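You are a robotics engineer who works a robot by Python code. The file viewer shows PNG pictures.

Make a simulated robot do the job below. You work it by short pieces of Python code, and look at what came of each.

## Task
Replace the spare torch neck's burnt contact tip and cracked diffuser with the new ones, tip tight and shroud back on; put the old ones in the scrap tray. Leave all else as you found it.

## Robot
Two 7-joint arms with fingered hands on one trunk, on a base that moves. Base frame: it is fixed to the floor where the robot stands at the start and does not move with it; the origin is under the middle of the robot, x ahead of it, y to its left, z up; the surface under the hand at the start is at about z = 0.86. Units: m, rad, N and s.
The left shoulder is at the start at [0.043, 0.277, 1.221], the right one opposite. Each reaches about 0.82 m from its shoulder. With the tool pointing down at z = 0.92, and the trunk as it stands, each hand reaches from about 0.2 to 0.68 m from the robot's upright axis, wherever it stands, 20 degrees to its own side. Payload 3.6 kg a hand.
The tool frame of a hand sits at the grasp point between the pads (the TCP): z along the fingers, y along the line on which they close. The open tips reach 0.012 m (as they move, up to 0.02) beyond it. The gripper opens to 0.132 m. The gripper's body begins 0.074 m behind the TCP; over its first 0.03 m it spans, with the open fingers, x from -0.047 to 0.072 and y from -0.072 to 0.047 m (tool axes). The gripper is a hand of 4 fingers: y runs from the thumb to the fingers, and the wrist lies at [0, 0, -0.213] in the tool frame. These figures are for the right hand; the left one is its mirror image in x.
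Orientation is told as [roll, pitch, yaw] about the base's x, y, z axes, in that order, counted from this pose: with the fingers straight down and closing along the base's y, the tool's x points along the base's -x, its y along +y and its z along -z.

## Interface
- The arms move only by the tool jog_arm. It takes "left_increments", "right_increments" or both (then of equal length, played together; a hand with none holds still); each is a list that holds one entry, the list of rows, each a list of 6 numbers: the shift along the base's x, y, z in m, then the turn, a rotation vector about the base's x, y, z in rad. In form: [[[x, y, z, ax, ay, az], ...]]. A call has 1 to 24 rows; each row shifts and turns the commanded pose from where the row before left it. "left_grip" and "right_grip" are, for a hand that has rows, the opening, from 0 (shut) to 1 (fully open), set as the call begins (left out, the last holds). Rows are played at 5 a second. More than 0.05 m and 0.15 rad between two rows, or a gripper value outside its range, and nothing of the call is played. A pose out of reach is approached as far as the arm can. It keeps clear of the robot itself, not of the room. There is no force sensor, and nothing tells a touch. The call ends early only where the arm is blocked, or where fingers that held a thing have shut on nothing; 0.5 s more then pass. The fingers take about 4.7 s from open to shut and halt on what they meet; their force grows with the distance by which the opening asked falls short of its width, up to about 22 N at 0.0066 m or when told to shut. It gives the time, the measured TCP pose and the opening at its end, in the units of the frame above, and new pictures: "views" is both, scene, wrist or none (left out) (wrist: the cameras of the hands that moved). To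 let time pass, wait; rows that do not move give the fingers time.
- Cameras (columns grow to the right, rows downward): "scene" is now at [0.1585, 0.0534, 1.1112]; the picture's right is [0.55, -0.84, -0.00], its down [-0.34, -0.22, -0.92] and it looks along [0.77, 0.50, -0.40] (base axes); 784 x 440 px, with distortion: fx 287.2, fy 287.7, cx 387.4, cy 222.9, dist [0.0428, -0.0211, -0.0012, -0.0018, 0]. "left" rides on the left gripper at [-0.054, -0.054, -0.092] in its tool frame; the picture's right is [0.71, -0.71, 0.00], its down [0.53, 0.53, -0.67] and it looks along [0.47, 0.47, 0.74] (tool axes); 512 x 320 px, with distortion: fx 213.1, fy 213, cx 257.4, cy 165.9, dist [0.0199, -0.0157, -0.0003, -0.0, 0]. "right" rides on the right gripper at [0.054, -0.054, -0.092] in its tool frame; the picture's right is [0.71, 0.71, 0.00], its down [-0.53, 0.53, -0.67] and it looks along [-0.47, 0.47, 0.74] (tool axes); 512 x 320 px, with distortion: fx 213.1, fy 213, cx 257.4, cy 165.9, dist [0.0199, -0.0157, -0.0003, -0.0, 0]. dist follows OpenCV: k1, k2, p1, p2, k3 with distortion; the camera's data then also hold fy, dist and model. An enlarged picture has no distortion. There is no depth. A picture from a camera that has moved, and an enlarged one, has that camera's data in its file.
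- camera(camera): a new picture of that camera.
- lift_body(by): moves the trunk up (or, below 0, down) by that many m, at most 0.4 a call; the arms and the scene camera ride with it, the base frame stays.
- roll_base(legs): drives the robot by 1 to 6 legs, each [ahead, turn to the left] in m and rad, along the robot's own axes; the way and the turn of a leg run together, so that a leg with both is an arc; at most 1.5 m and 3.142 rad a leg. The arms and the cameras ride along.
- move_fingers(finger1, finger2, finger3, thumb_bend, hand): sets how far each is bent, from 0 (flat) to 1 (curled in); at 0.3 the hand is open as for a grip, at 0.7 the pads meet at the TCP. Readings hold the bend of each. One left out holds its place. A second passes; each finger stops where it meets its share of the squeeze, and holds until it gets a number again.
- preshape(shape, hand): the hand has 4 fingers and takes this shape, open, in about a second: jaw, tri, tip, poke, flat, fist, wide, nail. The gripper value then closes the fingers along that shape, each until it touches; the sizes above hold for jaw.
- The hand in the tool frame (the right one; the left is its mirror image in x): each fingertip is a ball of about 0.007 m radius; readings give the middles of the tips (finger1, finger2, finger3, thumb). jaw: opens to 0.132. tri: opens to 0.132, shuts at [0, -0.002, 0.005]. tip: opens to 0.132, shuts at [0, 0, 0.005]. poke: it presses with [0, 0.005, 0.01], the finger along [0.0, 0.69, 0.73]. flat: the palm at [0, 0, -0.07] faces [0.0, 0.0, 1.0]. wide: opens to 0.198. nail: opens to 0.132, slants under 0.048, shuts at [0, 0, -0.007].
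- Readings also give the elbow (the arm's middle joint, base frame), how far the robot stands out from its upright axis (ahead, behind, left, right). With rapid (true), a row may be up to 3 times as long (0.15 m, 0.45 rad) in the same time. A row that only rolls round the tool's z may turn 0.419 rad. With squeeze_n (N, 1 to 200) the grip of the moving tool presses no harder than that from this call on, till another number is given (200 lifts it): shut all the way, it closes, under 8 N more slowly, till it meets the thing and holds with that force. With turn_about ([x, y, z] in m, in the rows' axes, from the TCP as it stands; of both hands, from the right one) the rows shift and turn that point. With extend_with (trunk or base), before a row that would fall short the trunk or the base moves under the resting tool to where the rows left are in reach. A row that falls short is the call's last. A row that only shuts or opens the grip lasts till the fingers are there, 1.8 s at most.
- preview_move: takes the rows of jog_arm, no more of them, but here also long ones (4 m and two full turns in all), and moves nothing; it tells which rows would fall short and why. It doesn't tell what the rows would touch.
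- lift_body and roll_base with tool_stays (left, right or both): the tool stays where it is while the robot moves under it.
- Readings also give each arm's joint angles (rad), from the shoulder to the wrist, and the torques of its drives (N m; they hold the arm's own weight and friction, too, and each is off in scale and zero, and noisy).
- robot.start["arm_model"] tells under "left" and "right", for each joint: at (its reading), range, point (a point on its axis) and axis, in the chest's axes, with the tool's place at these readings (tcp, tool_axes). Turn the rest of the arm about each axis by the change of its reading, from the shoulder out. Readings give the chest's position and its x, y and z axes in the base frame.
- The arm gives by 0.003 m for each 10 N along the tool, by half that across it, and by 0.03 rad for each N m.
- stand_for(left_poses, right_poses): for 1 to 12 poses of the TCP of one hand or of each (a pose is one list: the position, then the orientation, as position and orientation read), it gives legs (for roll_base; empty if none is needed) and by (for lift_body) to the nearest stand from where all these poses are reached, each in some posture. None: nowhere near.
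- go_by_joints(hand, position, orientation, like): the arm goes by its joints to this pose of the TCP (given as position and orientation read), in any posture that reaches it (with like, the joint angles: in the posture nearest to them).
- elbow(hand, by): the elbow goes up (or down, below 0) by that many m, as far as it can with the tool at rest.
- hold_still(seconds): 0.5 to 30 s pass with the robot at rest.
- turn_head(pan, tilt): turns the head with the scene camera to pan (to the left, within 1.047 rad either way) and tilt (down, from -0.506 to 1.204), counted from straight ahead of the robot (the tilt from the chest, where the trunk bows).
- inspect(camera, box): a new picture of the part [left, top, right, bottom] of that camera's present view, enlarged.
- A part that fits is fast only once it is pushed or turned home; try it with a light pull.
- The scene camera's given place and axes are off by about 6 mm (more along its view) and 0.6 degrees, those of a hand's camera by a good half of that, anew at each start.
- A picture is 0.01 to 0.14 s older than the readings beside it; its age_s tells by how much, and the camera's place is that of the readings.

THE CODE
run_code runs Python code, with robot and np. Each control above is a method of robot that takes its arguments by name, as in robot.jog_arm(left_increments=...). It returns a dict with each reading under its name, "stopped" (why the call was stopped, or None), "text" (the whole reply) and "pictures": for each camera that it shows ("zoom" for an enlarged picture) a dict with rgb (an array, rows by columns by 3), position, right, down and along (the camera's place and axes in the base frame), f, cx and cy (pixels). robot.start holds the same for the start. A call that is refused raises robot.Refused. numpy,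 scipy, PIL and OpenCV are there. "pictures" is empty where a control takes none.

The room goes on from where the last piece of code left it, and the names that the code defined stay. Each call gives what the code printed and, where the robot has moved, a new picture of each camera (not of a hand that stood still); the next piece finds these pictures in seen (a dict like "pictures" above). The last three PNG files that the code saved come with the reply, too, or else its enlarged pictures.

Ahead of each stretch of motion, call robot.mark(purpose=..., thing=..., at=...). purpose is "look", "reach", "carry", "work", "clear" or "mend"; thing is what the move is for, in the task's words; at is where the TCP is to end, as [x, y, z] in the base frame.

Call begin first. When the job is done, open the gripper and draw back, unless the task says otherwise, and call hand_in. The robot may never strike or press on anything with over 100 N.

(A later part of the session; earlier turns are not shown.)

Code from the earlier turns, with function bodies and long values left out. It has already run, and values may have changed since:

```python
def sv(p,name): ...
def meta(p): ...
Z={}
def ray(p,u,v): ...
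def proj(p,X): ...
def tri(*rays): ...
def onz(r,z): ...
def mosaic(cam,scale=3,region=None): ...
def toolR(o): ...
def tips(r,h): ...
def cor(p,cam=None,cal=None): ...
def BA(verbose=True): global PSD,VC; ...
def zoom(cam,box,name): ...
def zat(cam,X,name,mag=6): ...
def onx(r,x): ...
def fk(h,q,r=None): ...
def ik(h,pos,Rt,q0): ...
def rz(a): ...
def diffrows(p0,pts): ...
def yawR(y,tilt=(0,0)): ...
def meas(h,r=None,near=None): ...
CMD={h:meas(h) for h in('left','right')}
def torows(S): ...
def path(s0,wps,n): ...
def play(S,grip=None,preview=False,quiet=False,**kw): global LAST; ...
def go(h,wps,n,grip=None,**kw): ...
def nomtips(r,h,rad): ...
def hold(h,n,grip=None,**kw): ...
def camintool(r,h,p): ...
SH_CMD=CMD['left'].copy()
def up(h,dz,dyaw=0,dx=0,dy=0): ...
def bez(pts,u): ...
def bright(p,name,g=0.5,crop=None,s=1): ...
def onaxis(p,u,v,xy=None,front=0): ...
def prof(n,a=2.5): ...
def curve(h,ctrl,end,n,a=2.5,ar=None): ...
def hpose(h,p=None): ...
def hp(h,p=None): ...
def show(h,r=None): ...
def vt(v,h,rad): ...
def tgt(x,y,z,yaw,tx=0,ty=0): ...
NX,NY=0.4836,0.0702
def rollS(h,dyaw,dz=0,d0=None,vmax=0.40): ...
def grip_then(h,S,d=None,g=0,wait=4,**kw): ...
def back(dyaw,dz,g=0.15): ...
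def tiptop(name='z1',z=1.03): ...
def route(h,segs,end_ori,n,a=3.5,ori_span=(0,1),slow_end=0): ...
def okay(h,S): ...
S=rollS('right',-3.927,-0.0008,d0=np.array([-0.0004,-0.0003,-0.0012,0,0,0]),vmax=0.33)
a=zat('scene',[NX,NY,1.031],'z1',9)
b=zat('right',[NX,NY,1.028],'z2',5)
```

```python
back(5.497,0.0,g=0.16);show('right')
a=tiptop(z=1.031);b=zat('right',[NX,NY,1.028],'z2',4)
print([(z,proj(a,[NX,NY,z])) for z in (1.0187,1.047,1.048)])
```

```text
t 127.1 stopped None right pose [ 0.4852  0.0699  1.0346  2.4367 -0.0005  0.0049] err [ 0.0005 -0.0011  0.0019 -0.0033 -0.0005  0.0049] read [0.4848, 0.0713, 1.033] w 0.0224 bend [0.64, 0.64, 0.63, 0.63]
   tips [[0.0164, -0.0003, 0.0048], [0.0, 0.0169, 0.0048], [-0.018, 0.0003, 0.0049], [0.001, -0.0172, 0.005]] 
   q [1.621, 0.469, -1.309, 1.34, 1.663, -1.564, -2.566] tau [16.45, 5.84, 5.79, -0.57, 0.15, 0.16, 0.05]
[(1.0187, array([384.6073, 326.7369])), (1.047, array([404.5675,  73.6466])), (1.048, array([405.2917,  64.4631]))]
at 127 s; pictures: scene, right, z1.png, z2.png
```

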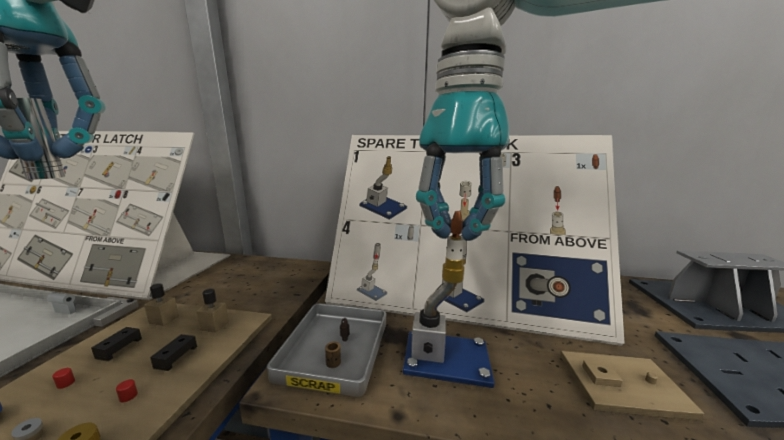

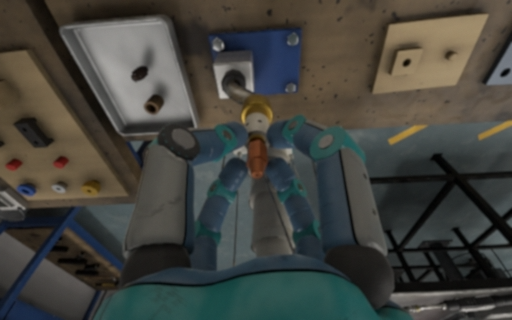

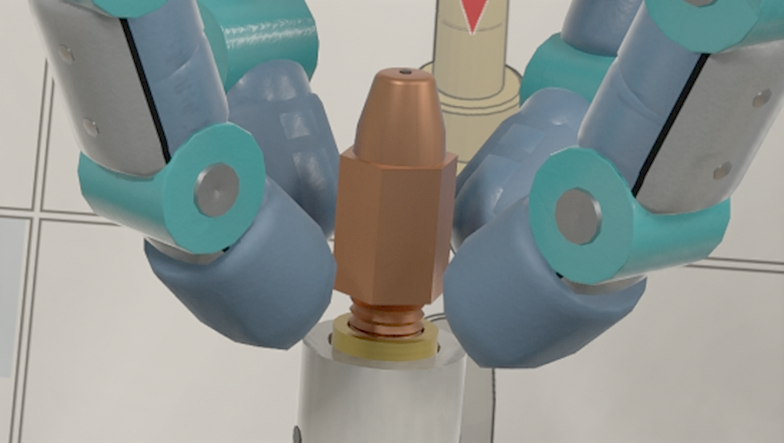

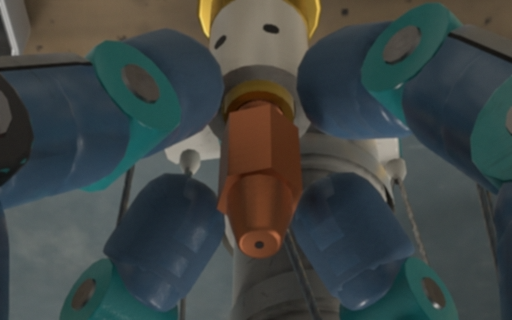

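```python
robot.mark(purpose='work',thing='new contact tip',at=[NX,NY,1.034])
grip_then('right',rollS('right',-5.497,-0.0026),d=[-0.0004,-0.0004,0.001,0,0,0],squeeze_n=14)
back(5.76,0.0017,g=0.16);show('right')
a=tiptop('z3',z=1.031);print([(z,proj(a,[NX,NY,z])) for z in (1.045,1.0461)])
grip_then('right',rollS('right',-5.76,-0.0026))
back(5.76,0.0017,g=0.16);show('right')
a=tiptop('z1',z=1.031);print([(z,proj(a,[NX,NY,z])) for z in (1.045,1.0461)])
b=zat('right',[NX,NY,1.028],'z2',4)
```

```text
t 131.7 stopped None right pose [ 0.4868  0.07    1.0362 -3.0685  0.0002  0.0029] err [ 0.0025 -0.0006  0.0051 -0.0115  0.0002  0.0029] read [0.4849, 0.0715, 1.0337] w 0.0053 bend [0.7, 0.69, 0.68, 0.68]
   tips [[0.0079, -0.0004, 0.0048], [0.0004, 0.0088, 0.0056], [-0.0107, -0.0008, 0.0051], [0.0003, -0.0097, 0.0056]] 
   q [1.759, 0.494, -1.527, 1.346, 1.841, -1.407, 2.909] tau [16.09, 4.3, 5.57, 0.29, 0.75, 0.2, 0.05]
t 136.6 stopped None right pose [ 0.4846  0.0702  1.0355  2.7005 -0.0012  0.0008] err [ 0.0003 -0.0004  0.0027 -0.0025 -0.0012  0.0008] read [0.485, 0.0706, 1.0341] w 0.0213 bend [0.64, 0.64, 0.64, 0.64]
   tips [[0.0173, -0.0001, 0.0049], [-0.0005, 0.0165, 0.0053], [-0.0166, 0.0001, 0.0054], [-0.0001, -0.0172, 0.0044]] 
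   q [1.602, 0.466, -1.285, 1.351, 1.637, -1.58, -2.82] tau [17.01, 4.57, 6.15, -0.57, 0.2, 0.03, 0.03]
[(1.045, array([401.7555,  99.4017])), (1.0461, array([402.5466,  89.3709]))]
t 142.1 stopped None right pose [ 0.4843  0.0719  1.034  -3.0593  0.0016  0.0048] err [-0.      0.0013  0.0038 -0.0023  0.0016  0.0048] read [0.4837, 0.0704, 1.0328] w 0.0062 bend [0.68, 0.69, 0.68, 0.68]
   tips [[0.009, 0.0007, 0.0061], [0.0, 0.009, 0.0045], [-0.0101, 0.0003, 0.0052], [0.0002, -0.0107, 0.0064]] 
   q [1.747, 0.492, -1.517, 1.344, 1.831, -1.412, 2.904] tau [15.31, 5.76, 4.95, -1.44, -0.21, 0.29, -0.01]
t 147.0 stopped None right pose [ 0.4843  0.0713  1.0344  2.6997 -0.0036  0.004 ] err [ 0.      0.0007  0.0025 -0.0033 -0.0036  0.004 ] read [0.4837, 0.0707, 1.034] w 0.0208 bend [0.64, 0.64, 0.64, 0.64]
   tips [[0.016, -0.0001, 0.0054], [-0.0001, 0.0163, 0.005], [-0.0182, -0.0005, 0.0047], [0.0002, -0.0169, 0.0058]] 
   q [1.611, 0.464, -1.297, 1.34, 1.649, -1.574, -2.827] tau [16.0, 5.05, 5.93, -0.2, 0.1, 0.16, 0.12]
[(1.045, array([402.1876,  93.7861])), (1.0461, array([402.9795,  83.7442]))]
at 147 s; pictures: scene, right, z3.png, z1.png, z2.png
```

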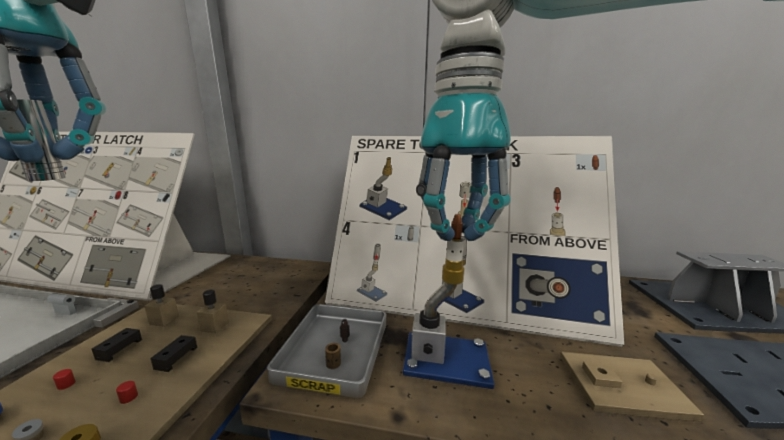

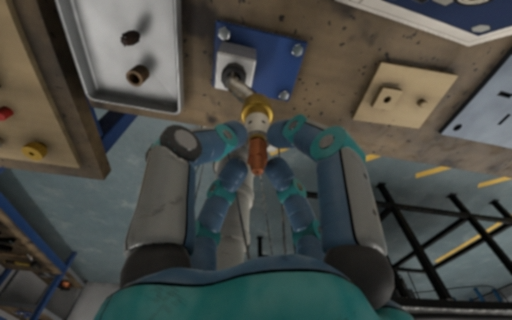

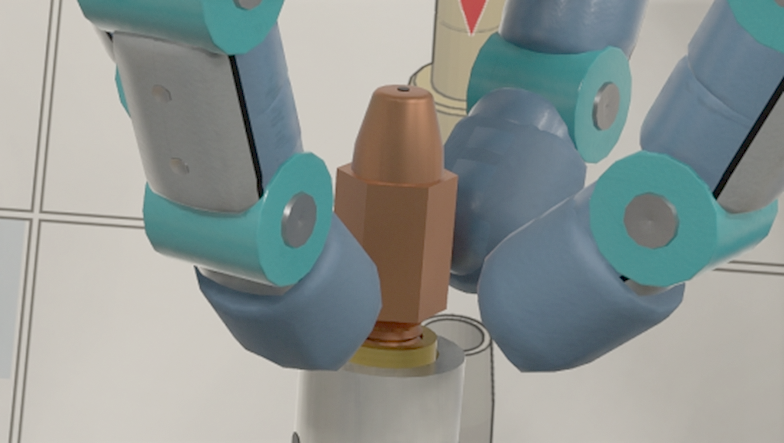

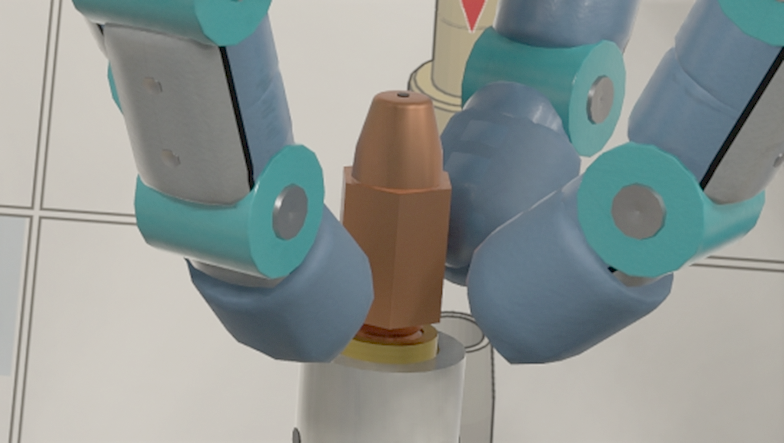

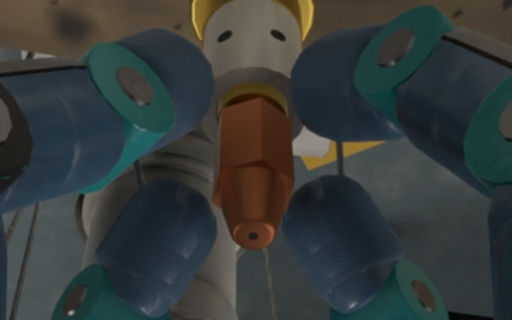

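```python
grip_then('right',rollS('right',-5.76,-0.0026),d=[0,-0.0003,0,0,0,0])
back(5.76,0.0015,g=0.16);show('right')
a=tiptop('z1',z=1.031);print([(z,proj(a,[NX,NY,z])) for z in (1.0428,1.0438)])
b=zat('right',[NX,NY,1.028],'z2',4)
```

```text
t 152.5 stopped None right pose [ 0.4832  0.072   1.0329 -3.0653  0.0051  0.0023] err [-0.0011  0.0017  0.0036 -0.0083  0.0051  0.0023] read [0.4821, 0.0703, 1.0322] w 0.0056 bend [0.68, 0.68, 0.69, 0.68]
   tips [[0.0094, 0.0001, 0.0053], [-0.0005, 0.01, 0.0044], [-0.0072, 0.0001, 0.005], [-0.0007, -0.0095, 0.0051]] 
   q [1.742, 0.494, -1.511, 1.354, 1.82, -1.408, 2.918] tau [14.65, 6.05, 4.02, -0.56, 0.08, -0.23, 0.07]
t 157.4 stopped None right pose [ 0.485   0.0698  1.0324  2.7045 -0.0019  0.0078] err [ 0.0007 -0.0005  0.0016  0.0015 -0.0019  0.0078] read [0.4838, 0.0709, 1.0313] w 0.0211 bend [0.64, 0.64, 0.64, 0.64]
   tips [[0.017, -0.0004, 0.0053], [0.0, 0.0172, 0.0047], [-0.0165, -0.0002, 0.0046], [0.0004, -0.0177, 0.005]] 
   q [1.59, 0.463, -1.279, 1.342, 1.628, -1.581, -2.833] tau [16.63, 4.59, 5.82, -0.22, 0.14, 0.13, 0.09]
[(1.0428, array([404.3962, 112.7154])), (1.0438, array([405.1199, 103.5394]))]
at 157 s; pictures: scene, z1.png, z2.png
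```

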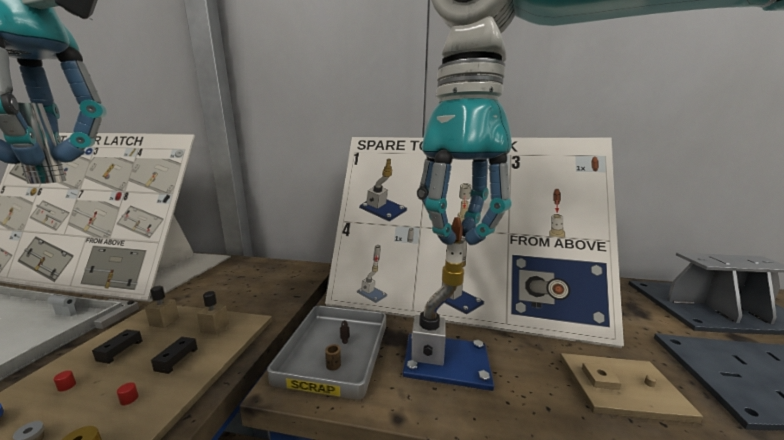

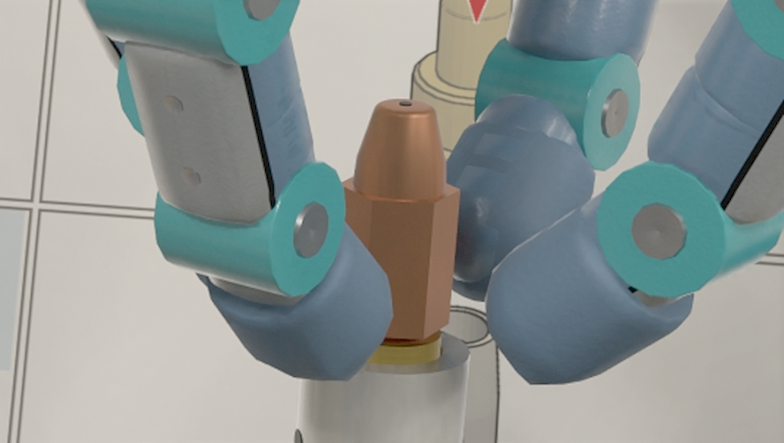

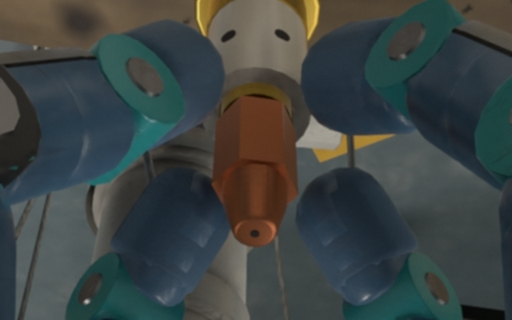

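```python
grip_then('right',rollS('right',-4.0,-0.0018),d=[-0.0002,0,0.0005,0,0,-0.002],squeeze_n=200)
b=zat('right',[NX,NY,1.028],'z2',5);a=tiptop('z1',z=1.031)
```

```text
t 161.3 stopped None right pose [ 0.4848  0.071   1.0307 -1.3009  0.0012 -0.0014] err [ 0.0007  0.0007  0.0012 -0.0039  0.0012  0.0006] read [0.4845, 0.0745, 1.0311] w 0.006 bend [0.69, 0.69, 0.68, 0.68]
   tips [[0.009, 0.0002, 0.0043], [-0.0001, 0.0085, 0.005], [-0.0106, 0.0, 0.0054], [-0.0002, -0.0103, 0.0051]] 
   q [1.672, 0.482, -1.405, 1.349, 1.724, -1.487, 1.171] tau [14.9, 5.67, 5.12, -0.32, 0.27, -0.66, 0.11]
at 161 s; pictures: scene, right, z2.png, z1.png
```

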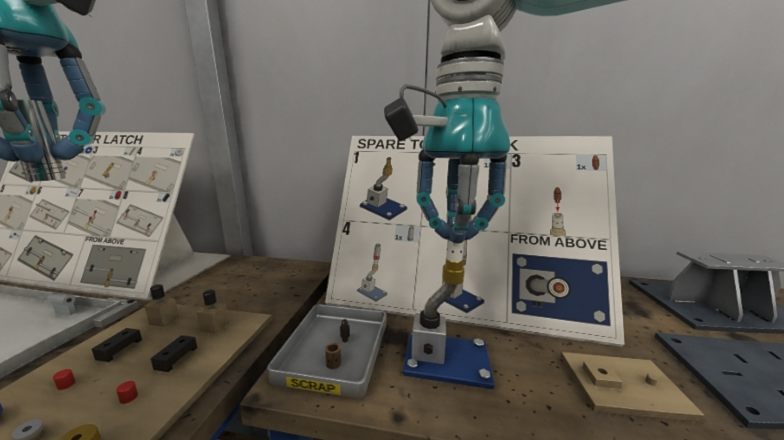

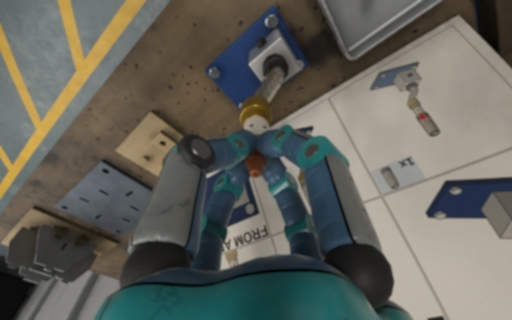

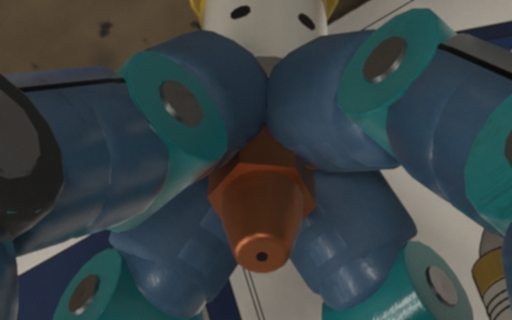

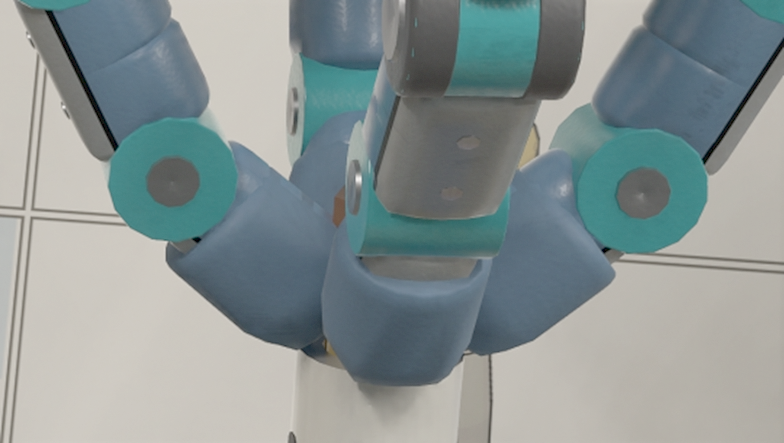

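```python
go('right',[up('right',0.0003,dyaw=-0.55)],6)
b=zat('right',[NX,NY,1.03],'z2',6);bright(b,'z2.png',0.7,s=2)
```

```text
t 163.0 stopped None right pose [ 0.485   0.0718  1.0315 -1.8498 -0.0038 -0.0002] err [ 0.0009  0.0015  0.0017 -0.0028 -0.0038  0.0018] read [0.4845, 0.0745, 1.0311] w 0.006 bend [0.7, 0.69, 0.69, 0.68]
   tips [[0.009, 0.0002, 0.0043], [-0.0007, 0.0096, 0.0052], [-0.0099, -0.0002, 0.0043], [-0.0002, -0.0103, 0.0051]] 
   q [1.689, 0.482, -1.429, 1.347, 1.749, -1.473, 1.714] tau [15.9, 6.07, 4.87, -0.96, 0.34, -0.87, 0.25]
at 163 s; pictures: scene, right, z2.png
```

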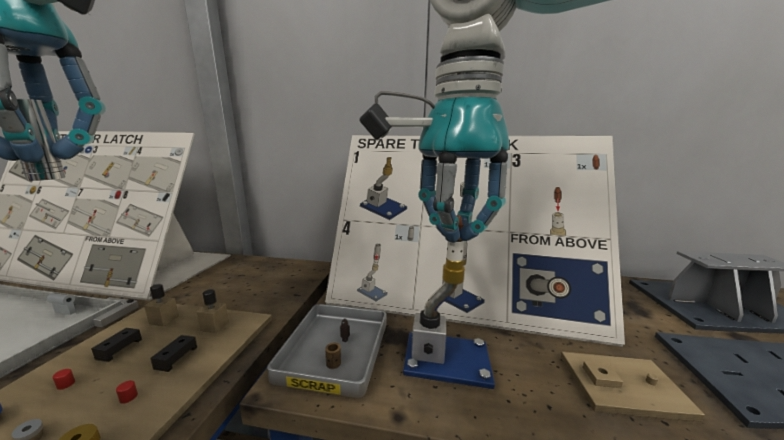

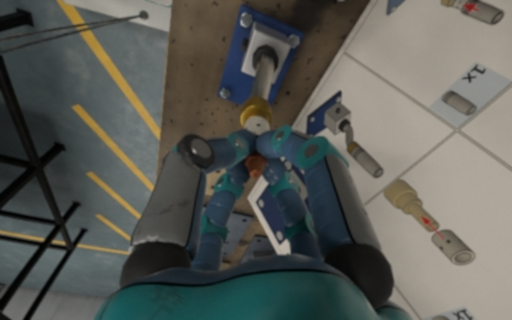

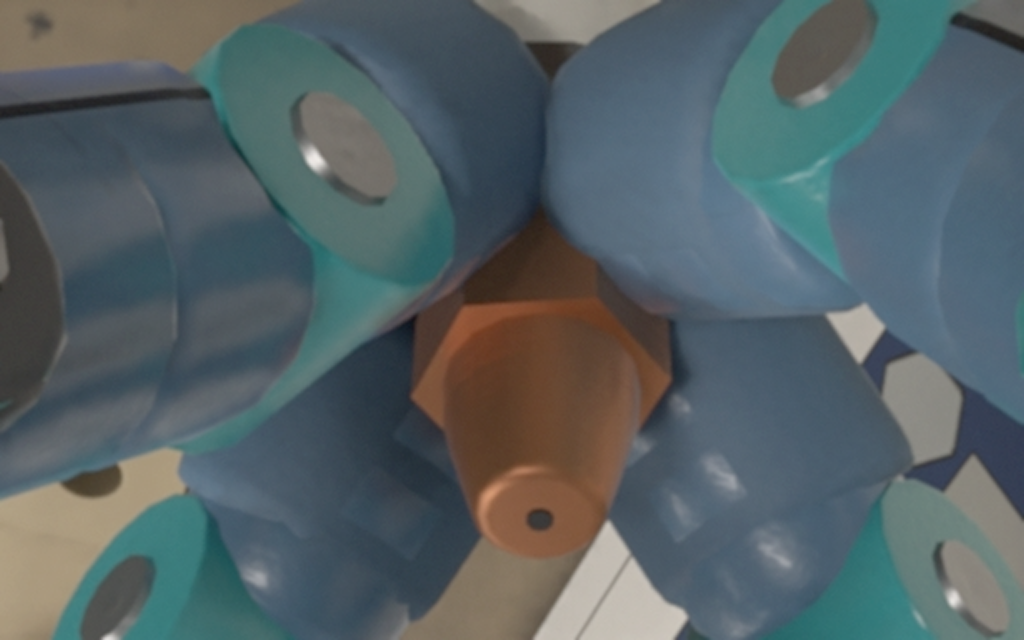

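```python
def hexang(b,L,Rr,z=1.0336):
    d=onz(ray(b,*Rr),z)-onz(ray(b,*L),z);return np.degrees(np.arctan2(d[1],d[0]))%60,np.linalg.norm(d)
print('hex corner angle',hexang(b,(411/2,397/2),(672/2,377/2)))
go('right',[up('right',0.0,dyaw=-0.42,dy=0.0004)],5)
b=zat('right',[NX,NY,1.03],'z2',6);bright(b,'z2.png',0.7,s=2);a=tiptop('z1',z=1.031);print([(z,proj(a,[NX,NY,z])) for z in (1.0428,1.0438)])
```

```text
hex corner angle (np.float64(34.95886204920988), np.float64(0.012868226761003859))
t 164.5 stopped None right pose [ 0.4871  0.0721  1.0313 -2.265  -0.0006 -0.0072] err [ 0.003   0.0014  0.0015  0.002  -0.0006 -0.0052] read [0.4854, 0.0728, 1.0294] w 0.0062 bend [0.71, 0.69, 0.68, 0.68]
   tips [[0.0072, 0.0002, 0.0037], [-0.0007, 0.0096, 0.0052], [-0.0112, -0.0002, 0.0053], [0.0001, -0.009, 0.0049]] 
   q [1.716, 0.485, -1.47, 1.347, 1.775, -1.442, 2.128] tau [15.61, 4.54, 5.13, 0.26, 1.17, -0.91, 0.44]
[(1.0428, array([398.6253, 117.5118])), (1.0438, array([399.3593, 108.2789]))]
at 165 s; pictures: scene, right, z2.png, z1.png
```

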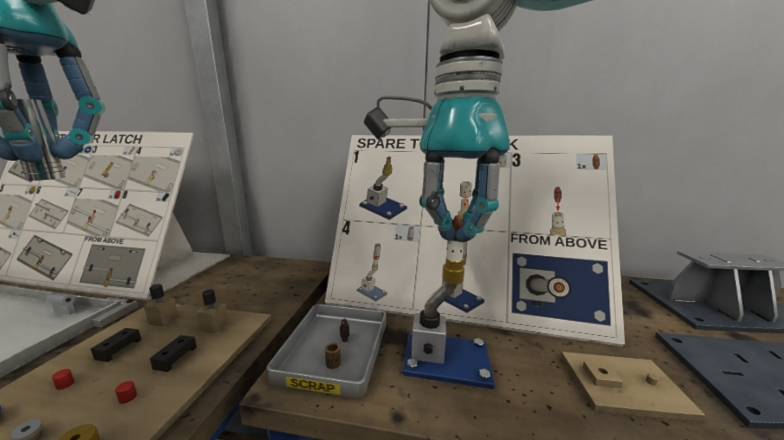

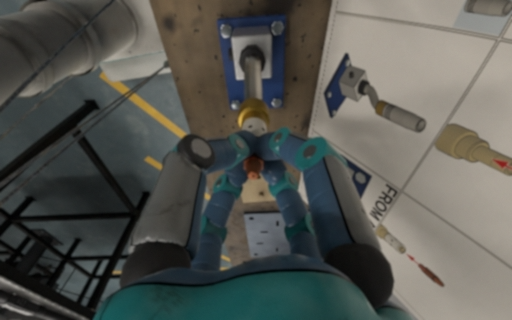

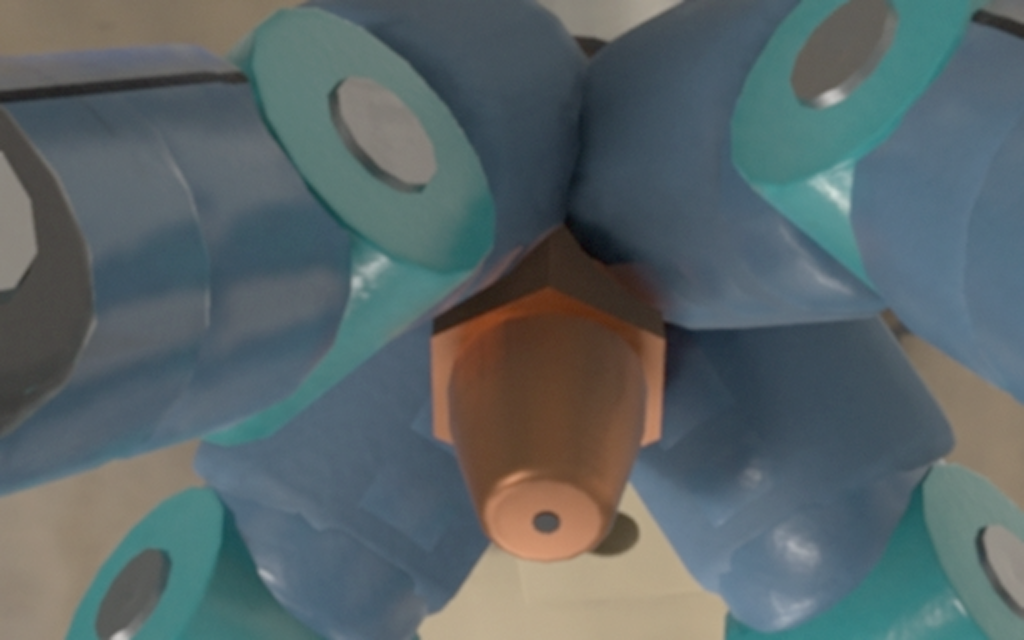

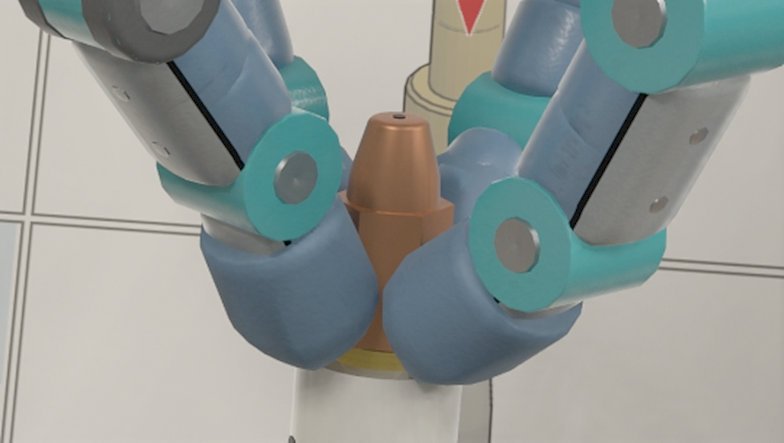

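```python
print('hex corner angle',hexang(b,(433/2,338/2),(661/2,439/2)),hexang(b,(434/2,436/2),(665/2,339/2)))
print('top',onaxis(a,399,116))
show('left')
c=zat('left',hp('left')[:3]+[0,0,0.011],'z2',2.2)
```

```text
hex corner angle (np.float64(34.25717849507602), np.float64(0.01282184980102835)) (np.float64(34.13576195225969), np.float64(0.012851465736891598))
top [0.4836 0.0702 1.043 ]
t 164.5 stopped None left pose [ 0.3279  0.409   1.1109 -0.6832 -0.0008  0.0023] err [-0.0021 -0.001   0.0009  0.0018  0.0012  0.0033] read [0.3293, 0.4098, 1.1116] w 0.0196 bend [0.66, 0.65, 0.66, 0.65]
   tips [[-0.0154, 0.0001, 0.0045], [-0.0003, 0.0153, 0.0047], [0.0152, -0.0003, 0.0031], [0.0, -0.0138, 0.0045]] 
   q [1.45, 1.379, -1.122, 1.909, -1.318, 1.679, -1.63] tau [10.82, 3.76, 5.33, -1.73, 0.07, 0.03, 0.07]
at 165 s; pictures: z2.png
```

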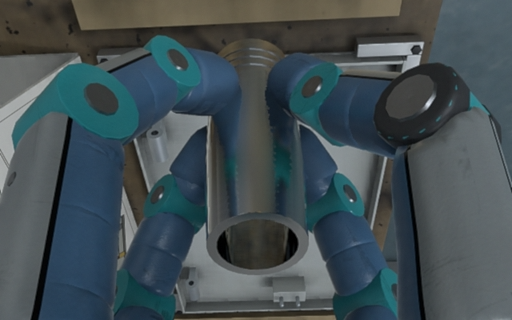

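```python
RP=[0.40,-0.17,1.15]
robot.mark(purpose='clear',thing='new contact tip',at=RP)
hold('right',1,grip=0.22,quiet=True)
c0=CMD['right']
SR=route('right',[[[c0[0],c0[1],1.055]],[[c0[0],c0[1],1.11],[0.45,-0.04,1.14],RP]],[0,0,0],20,a=3,ori_span=(0.1,1))
SL=route('left',[[[0.39,0.30,1.115],[SH_CMD[0],SH_CMD[1]+0.01,1.14],[SH_CMD[0],SH_CMD[1]-0.0005,1.115],[SH_CMD[0],SH_CMD[1]-0.0005,1.077]]],SH_CMD[3:],19,a=4,slow_end=7)
SR=np.vstack([SR]+[SR[-1:]]*4);SL=np.vstack([SL[:1]]*5+[SL])
print(np.linalg.norm(SR[:,:2]-SL[:,:2],axis=1).round(2))
t=robot.preview_move(left_increments=[torows(SL)],right_increments=[torows(SR)])['text'];print(t.split('\n')[0], np.abs(np.array(torows(SR))[:,3:]).max(), np.linalg.norm(np.array(torows(SL))[:,:3],axis=1).max())
print('seated pose',hp('left',Z['sh_on_l']),SH_CMD)
if t.startswith('every'):
    robot.mark(purpose='carry',thing='shroud',at=[NX,NY,1.079])
    play({'right':SR,'left':SL})
    t=zat('scene',[NX,NY,1.015],'z3',6)
    a=zat('scene',[NX,NY,1.065],'z1',3.5);b=zat('left',[NX,NY,1.07],'z2',2.2);bright(b,'z2.png',0.7,s=2)
```

```text
[0.37 0.37 0.37 0.37 0.38 0.39 0.39 0.39 0.39 0.38 0.36 0.35 0.34 0.33 0.32 0.31 0.3  0.29 0.28 0.28 0.27 0.26 0.26 0.26 0.26]
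every row is in reach 0.13907975200821124 0.028737480560954
seated pose [ 0.4841  0.0694  1.013  -0.6834 -0.0053  0.0044] [ 0.4849  0.0717  1.0125 -0.685  -0.002  -0.001 ]
t 171.3 stopped None right pose [ 0.3975 -0.1719  1.151  -0.0073  0.0006 -0.0027] err [-0.0025 -0.0019  0.001  -0.0073  0.0006 -0.0027] read [0.3983, -0.171, 1.1504] w 0.0291 bend [0.62, 0.61, 0.61, 0.61]
   tips [[0.021, -0.0004, 0.0048], [0.0001, 0.0219, 0.0054], [-0.0208, 0.0008, 0.0057], [-0.0001, -0.0212, 0.005]] 
   q [1.562, 1.304, -1.016, 2.168, 1.979, -1.728, -0.051] tau [10.91, 3.59, 4.75, -1.68, 0.16, 0.1, 0.04]
t 171.3 stopped None left pose [ 0.4819  0.0699  1.0795 -0.6843 -0.0001  0.003 ] err [-0.003  -0.0013  0.0025  0.0007  0.0019  0.004 ] read [0.4826, 0.07, 1.0798] w 0.0196 bend [0.66, 0.65, 0.66, 0.65]
   tips [[-0.0154, 0.0001, 0.0045], [-0.0003, 0.0153, 0.0047], [0.0152, -0.0003, 0.0031], [0.0, -0.0138, 0.0045]] 
   q [1.752, 0.255, -1.269, 1.068, -1.438, 1.634, -1.335] tau [14.81, 5.52, 4.66, -1.01, 0.07, -0.04, 0.08]
at 171 s; pictures: scene, right, left, z3.png, z1.png, z2.png
```

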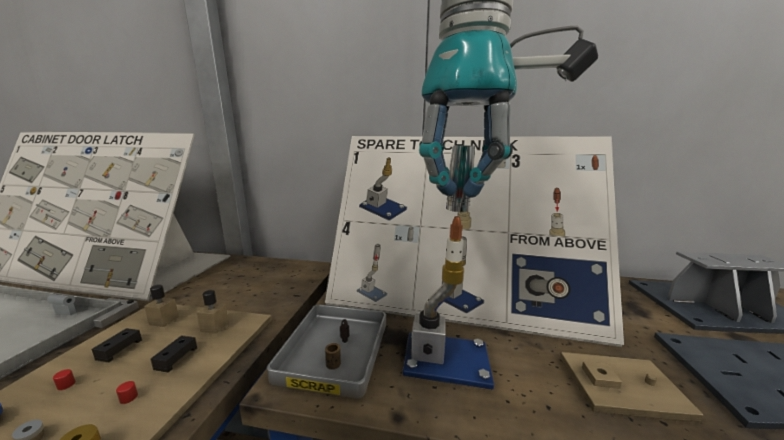

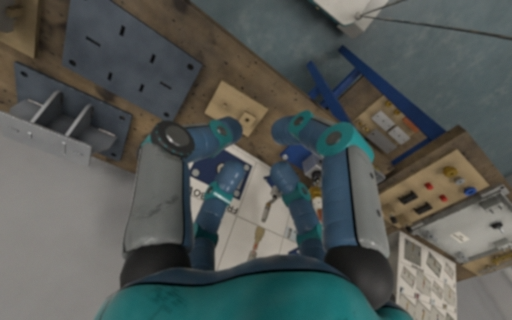

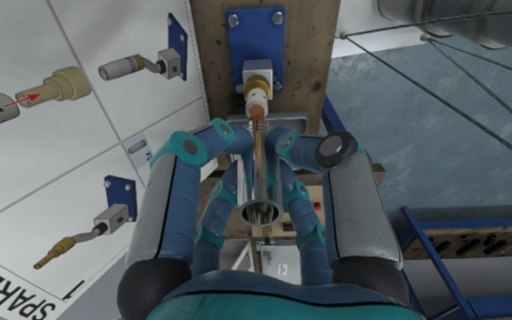

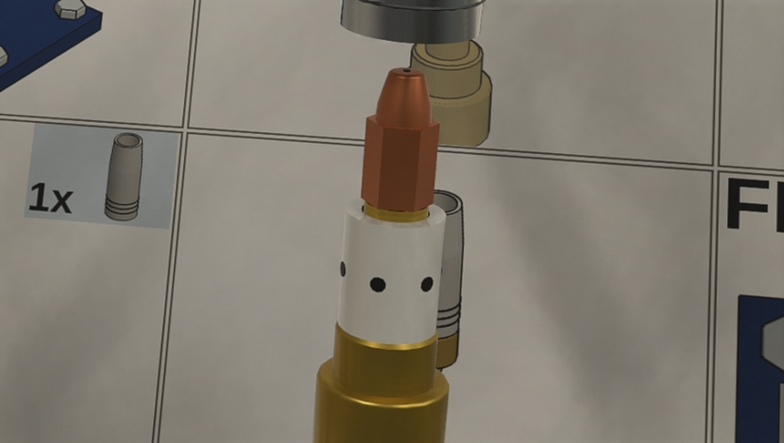

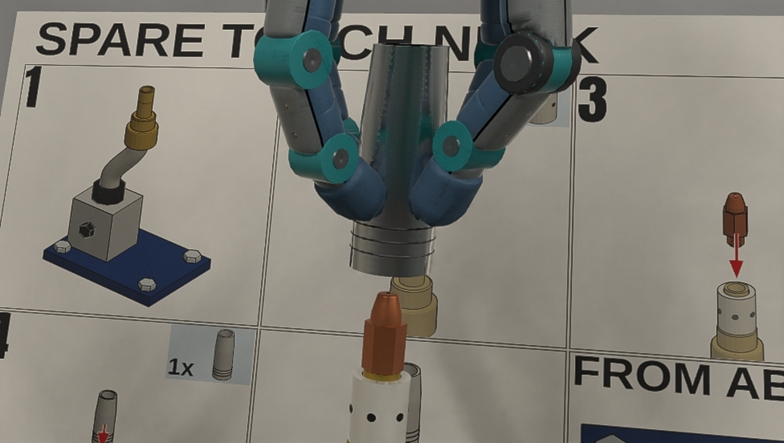

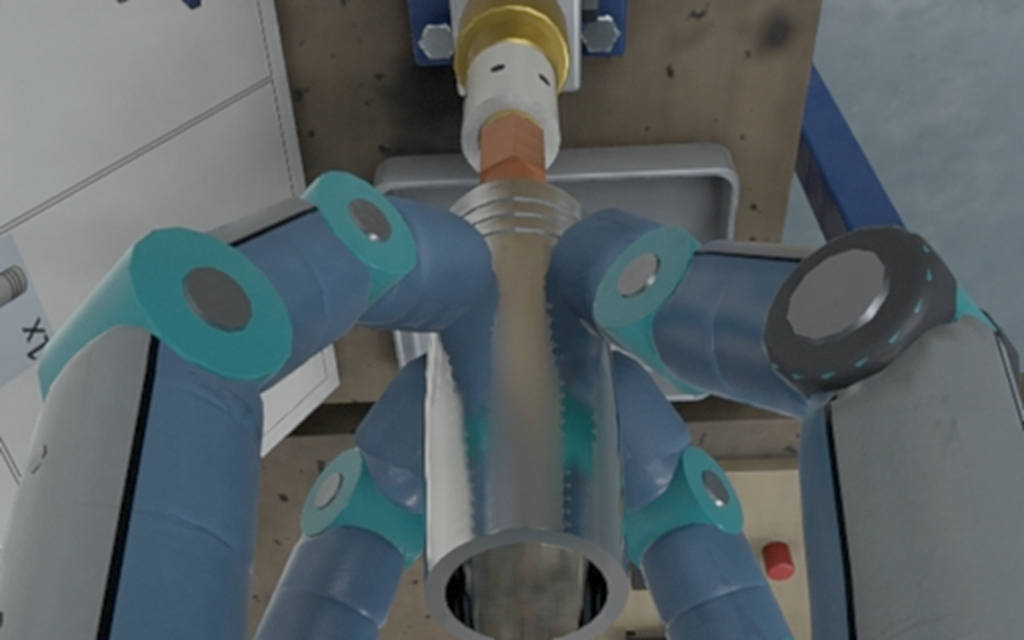

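```python
print('scene: bottom',onaxis(t,411,27),onaxis(a,390,267),'top',onaxis(a,410.5,45),'tip',onaxis(t,407,71),'dif',onaxis(t,395,212))
print('hand: bottom',onaxis(b,516/2,240/2),'top',onaxis(b,527/2,590/2),'hex',onaxis(b,513/2,175/2),'dif',onaxis(b,512/2,140/2),'collar',onaxis(b,513/2,60/2))
print(tri(ray(a,410.5,45),ray(b,527/2,590/2)),tri(ray(a,390,267),ray(b,516/2,240/2)))
```

```text
scene: bottom [0.4836 0.07   1.0507] [0.4836 0.0702 1.051 ] top [0.4837 0.0694 1.115 ] tip [0.4836 0.0701 1.0428] dif [0.4836 0.0702 1.0167]
hand: bottom [0.4829 0.0701 1.0506] top [0.4821 0.07   1.1148] hex [0.4833 0.0702 1.031 ] dif [0.4835 0.0702 1.0186] collar [0.4833 0.0702 0.9843]
(array([0.4822, 0.0693, 1.1151]), [0.0001432701350012896, 0.00014327013500132018]) (array([0.483, 0.07 , 1.051]), [0.00014440580197524927, 0.0001444058019752659])
at 171 s; pictures: none, as the robot has not moved
```

```python
robot.mark(purpose='work',thing='shroud',at=[NX,NY,1.012])
go('left',[CMD['left']+[0.0006,0.0003,-0.030,0,-0.010,0.011]],6)
a=zat('scene',[NX,NY,1.04],'z1',4);t=zat('scene',[NX,NY,1.015],'z3',8);b=zat('left',[NX,NY,1.05],'z2',2.2);bright(b,'z2.png',0.7,s=2)
```

```text
t 173.0 stopped None left pose [ 0.4835  0.0712  1.0489 -0.6835 -0.0043  0.0103] err [-0.002  -0.0003  0.0019  0.0015  0.0077  0.0003] read [0.4833, 0.0714, 1.05] w 0.0196 bend [0.66, 0.65, 0.66, 0.65]
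   tips [[-0.0154, 0.0001, 0.0045], [-0.0003, 0.0153, 0.0047], [0.0152, -0.0003, 0.0031], [0.0, -0.0138, 0.0045]] 
   q [1.703, 0.244, -1.293, 1.073, -1.461, 1.592, -1.337] tau [15.0, 4.99, 4.73, -0.88, 0.07, 0.0, 0.08]
at 173 s; pictures: scene, left, z1.png, z3.png, z2.png
```

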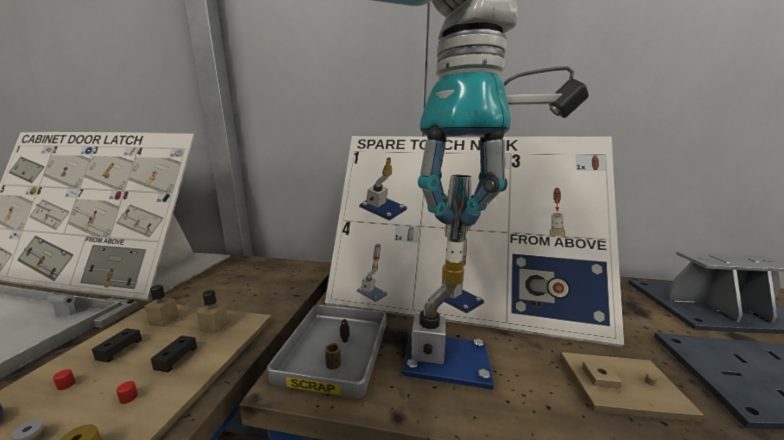

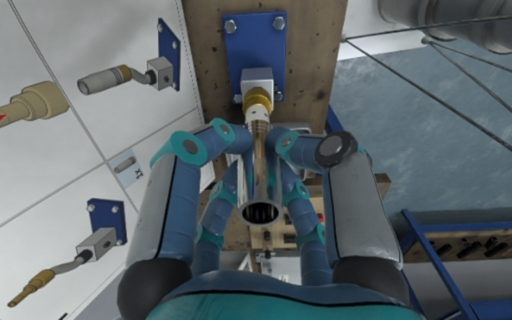

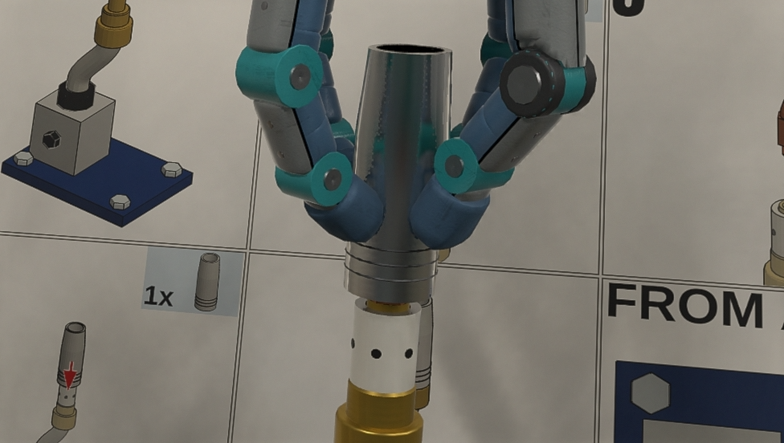

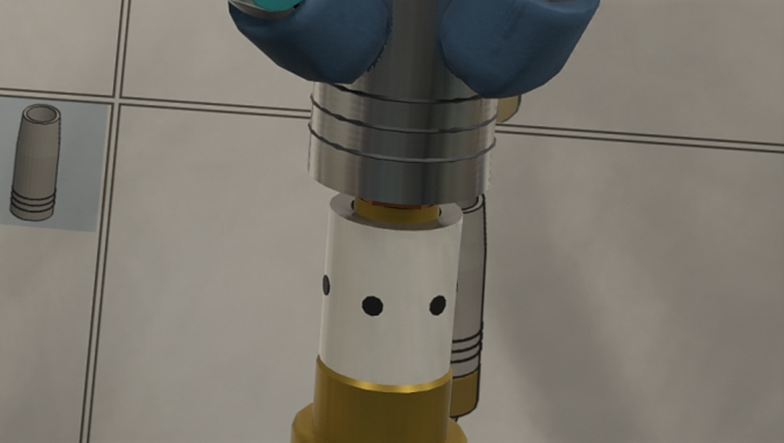

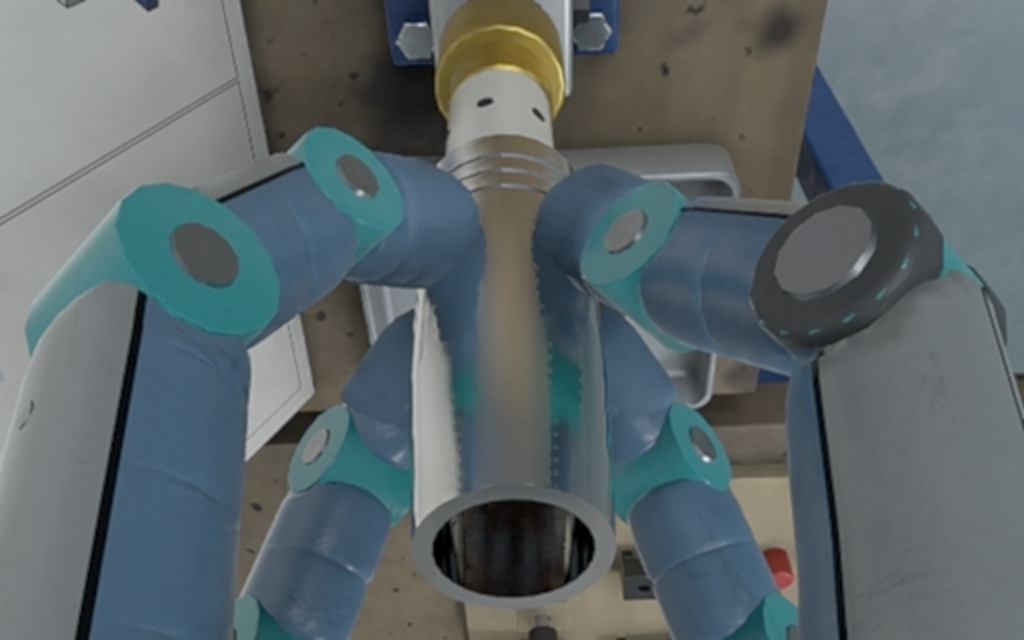

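```python
print(onaxis(t,399.5,176),onaxis(a,410.5,48),onaxis(b,503/2,195/2),onaxis(b,514/2,548/2),onaxis(b,500/2,85/2))
go('left',[up('left',-0.023,dx=0.0002,dy=0.0001)],8)
a=zat('scene',[NX,NY,1.02],'z1',4);t=zat('scene',[NX,NY,0.995],'z3',8);b=zat('left',[NX,NY,1.03],'z2',2.2);bright(b,'z2.png',0.7,s=2)
```

```text
[0.4836 0.0701 1.0214] [0.4836 0.0696 1.0857] [0.4844 0.0703 1.0212] [0.4841 0.0703 1.0853] [0.4845 0.0703 0.9856]
t 175.1 stopped None left pose [ 0.4836  0.0715  1.0257 -0.6833 -0.006   0.009 ] err [-0.0021 -0.0001  0.0017  0.0017  0.006  -0.001 ] read [0.4831, 0.0719, 1.0269] w 0.0196 bend [0.66, 0.65, 0.66, 0.65]
   tips [[-0.0154, 0.0001, 0.0045], [-0.0003, 0.0153, 0.0047], [0.0152, -0.0003, 0.0031], [0.0, -0.0138, 0.0045]] 
   q [1.667, 0.237, -1.314, 1.086, -1.484, 1.557, -1.332] tau [15.13, 4.26, 4.78, -0.87, 0.06, -0.03, 0.08]
at 175 s; pictures: scene, left, z1.png, z3.png, z2.png
```

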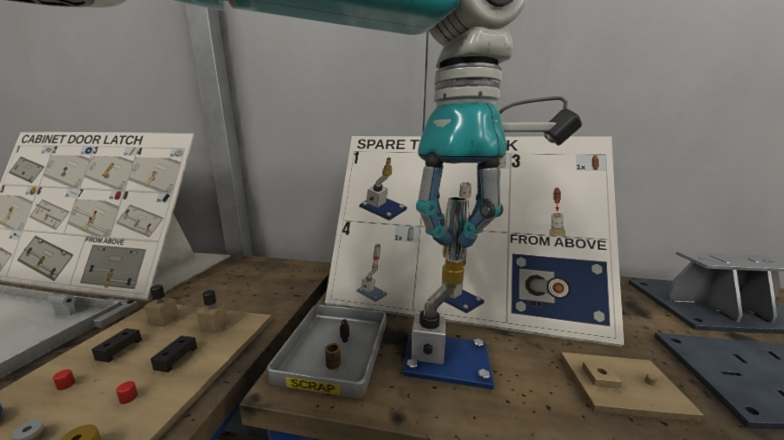

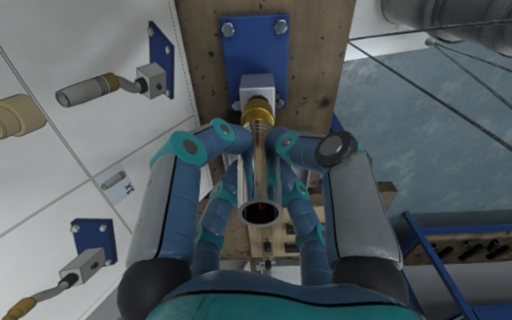

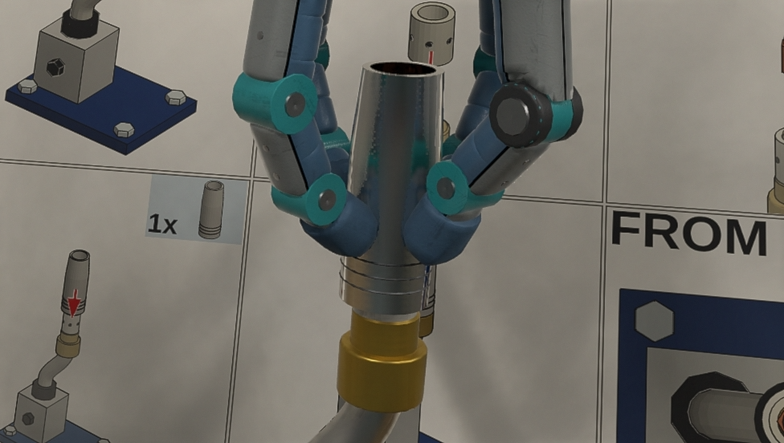

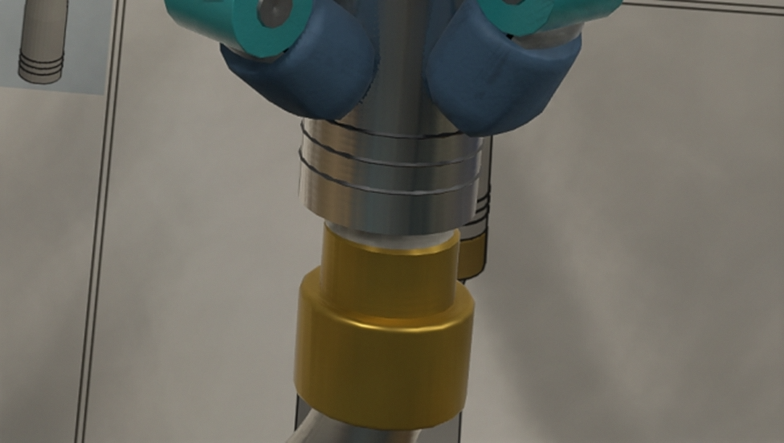

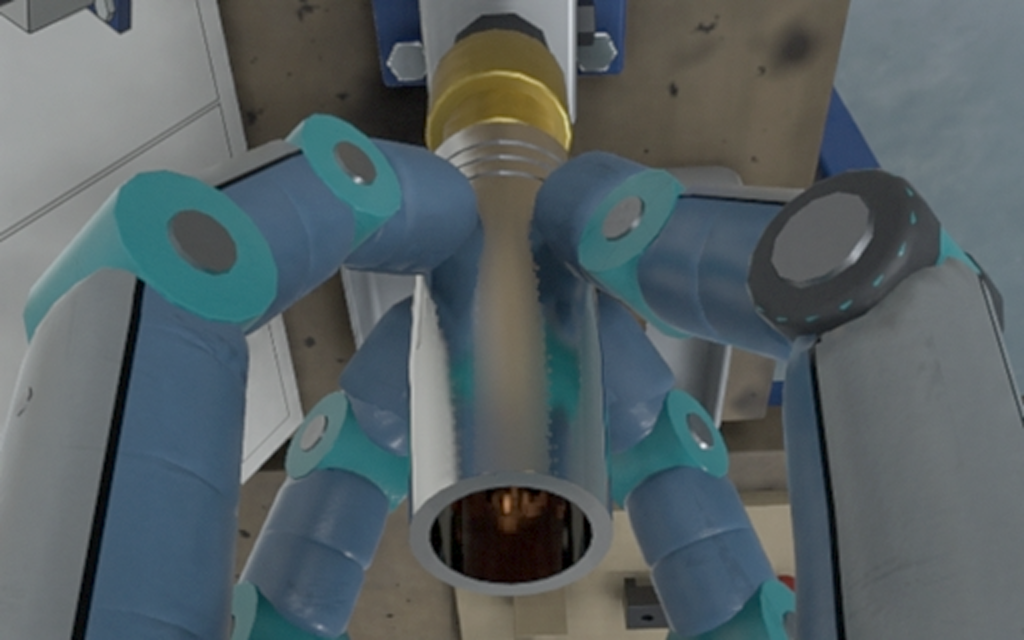

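```python
tp=onaxis(a,402,68);print(tp,'seated top was',onaxis(cor(Z['sh_on_s']),405,85))
c0=CMD['left'];D=tp[2]-1.0484
S=np.array([c0]+[c0+[0.0001,-0.0004,-D*u,0,0,0] for u in prof(8)[1:]])
play({'left':S})
a=zat('scene',[NX,NY,1.01],'z1',4);t=zat('scene',[NX,NY,0.995],'z3',8);b=zat('left',[NX,NY,1.025],'z2',2.2)
print(proj(a,[NX,NY,1.0484]))
```

```text
[0.4835 0.0709 1.062 ] seated top was [0.4836 0.0699 1.0482]
t 177.2 stopped None left pose [ 0.4836  0.0709  1.0138 -0.6853 -0.0062  0.0104] err [-0.0022 -0.0003  0.0034 -0.0003  0.0058  0.0004] read [0.4836, 0.0716, 1.0136] w 0.0196 bend [0.65, 0.65, 0.66, 0.65]
   tips [[-0.0154, 0.0001, 0.0045], [-0.0003, 0.0153, 0.0047], [0.0152, -0.0003, 0.0031], [0.0, -0.0138, 0.0045]] 
   q [1.649, 0.23, -1.326, 1.087, -1.496, 1.538, -1.33] tau [14.54, 3.79, 4.17, -0.78, 0.18, 0.19, 0.06]
[404.1555  83.6418]
at 177 s; pictures: scene, left, z1.png, z3.png, z2.png
```

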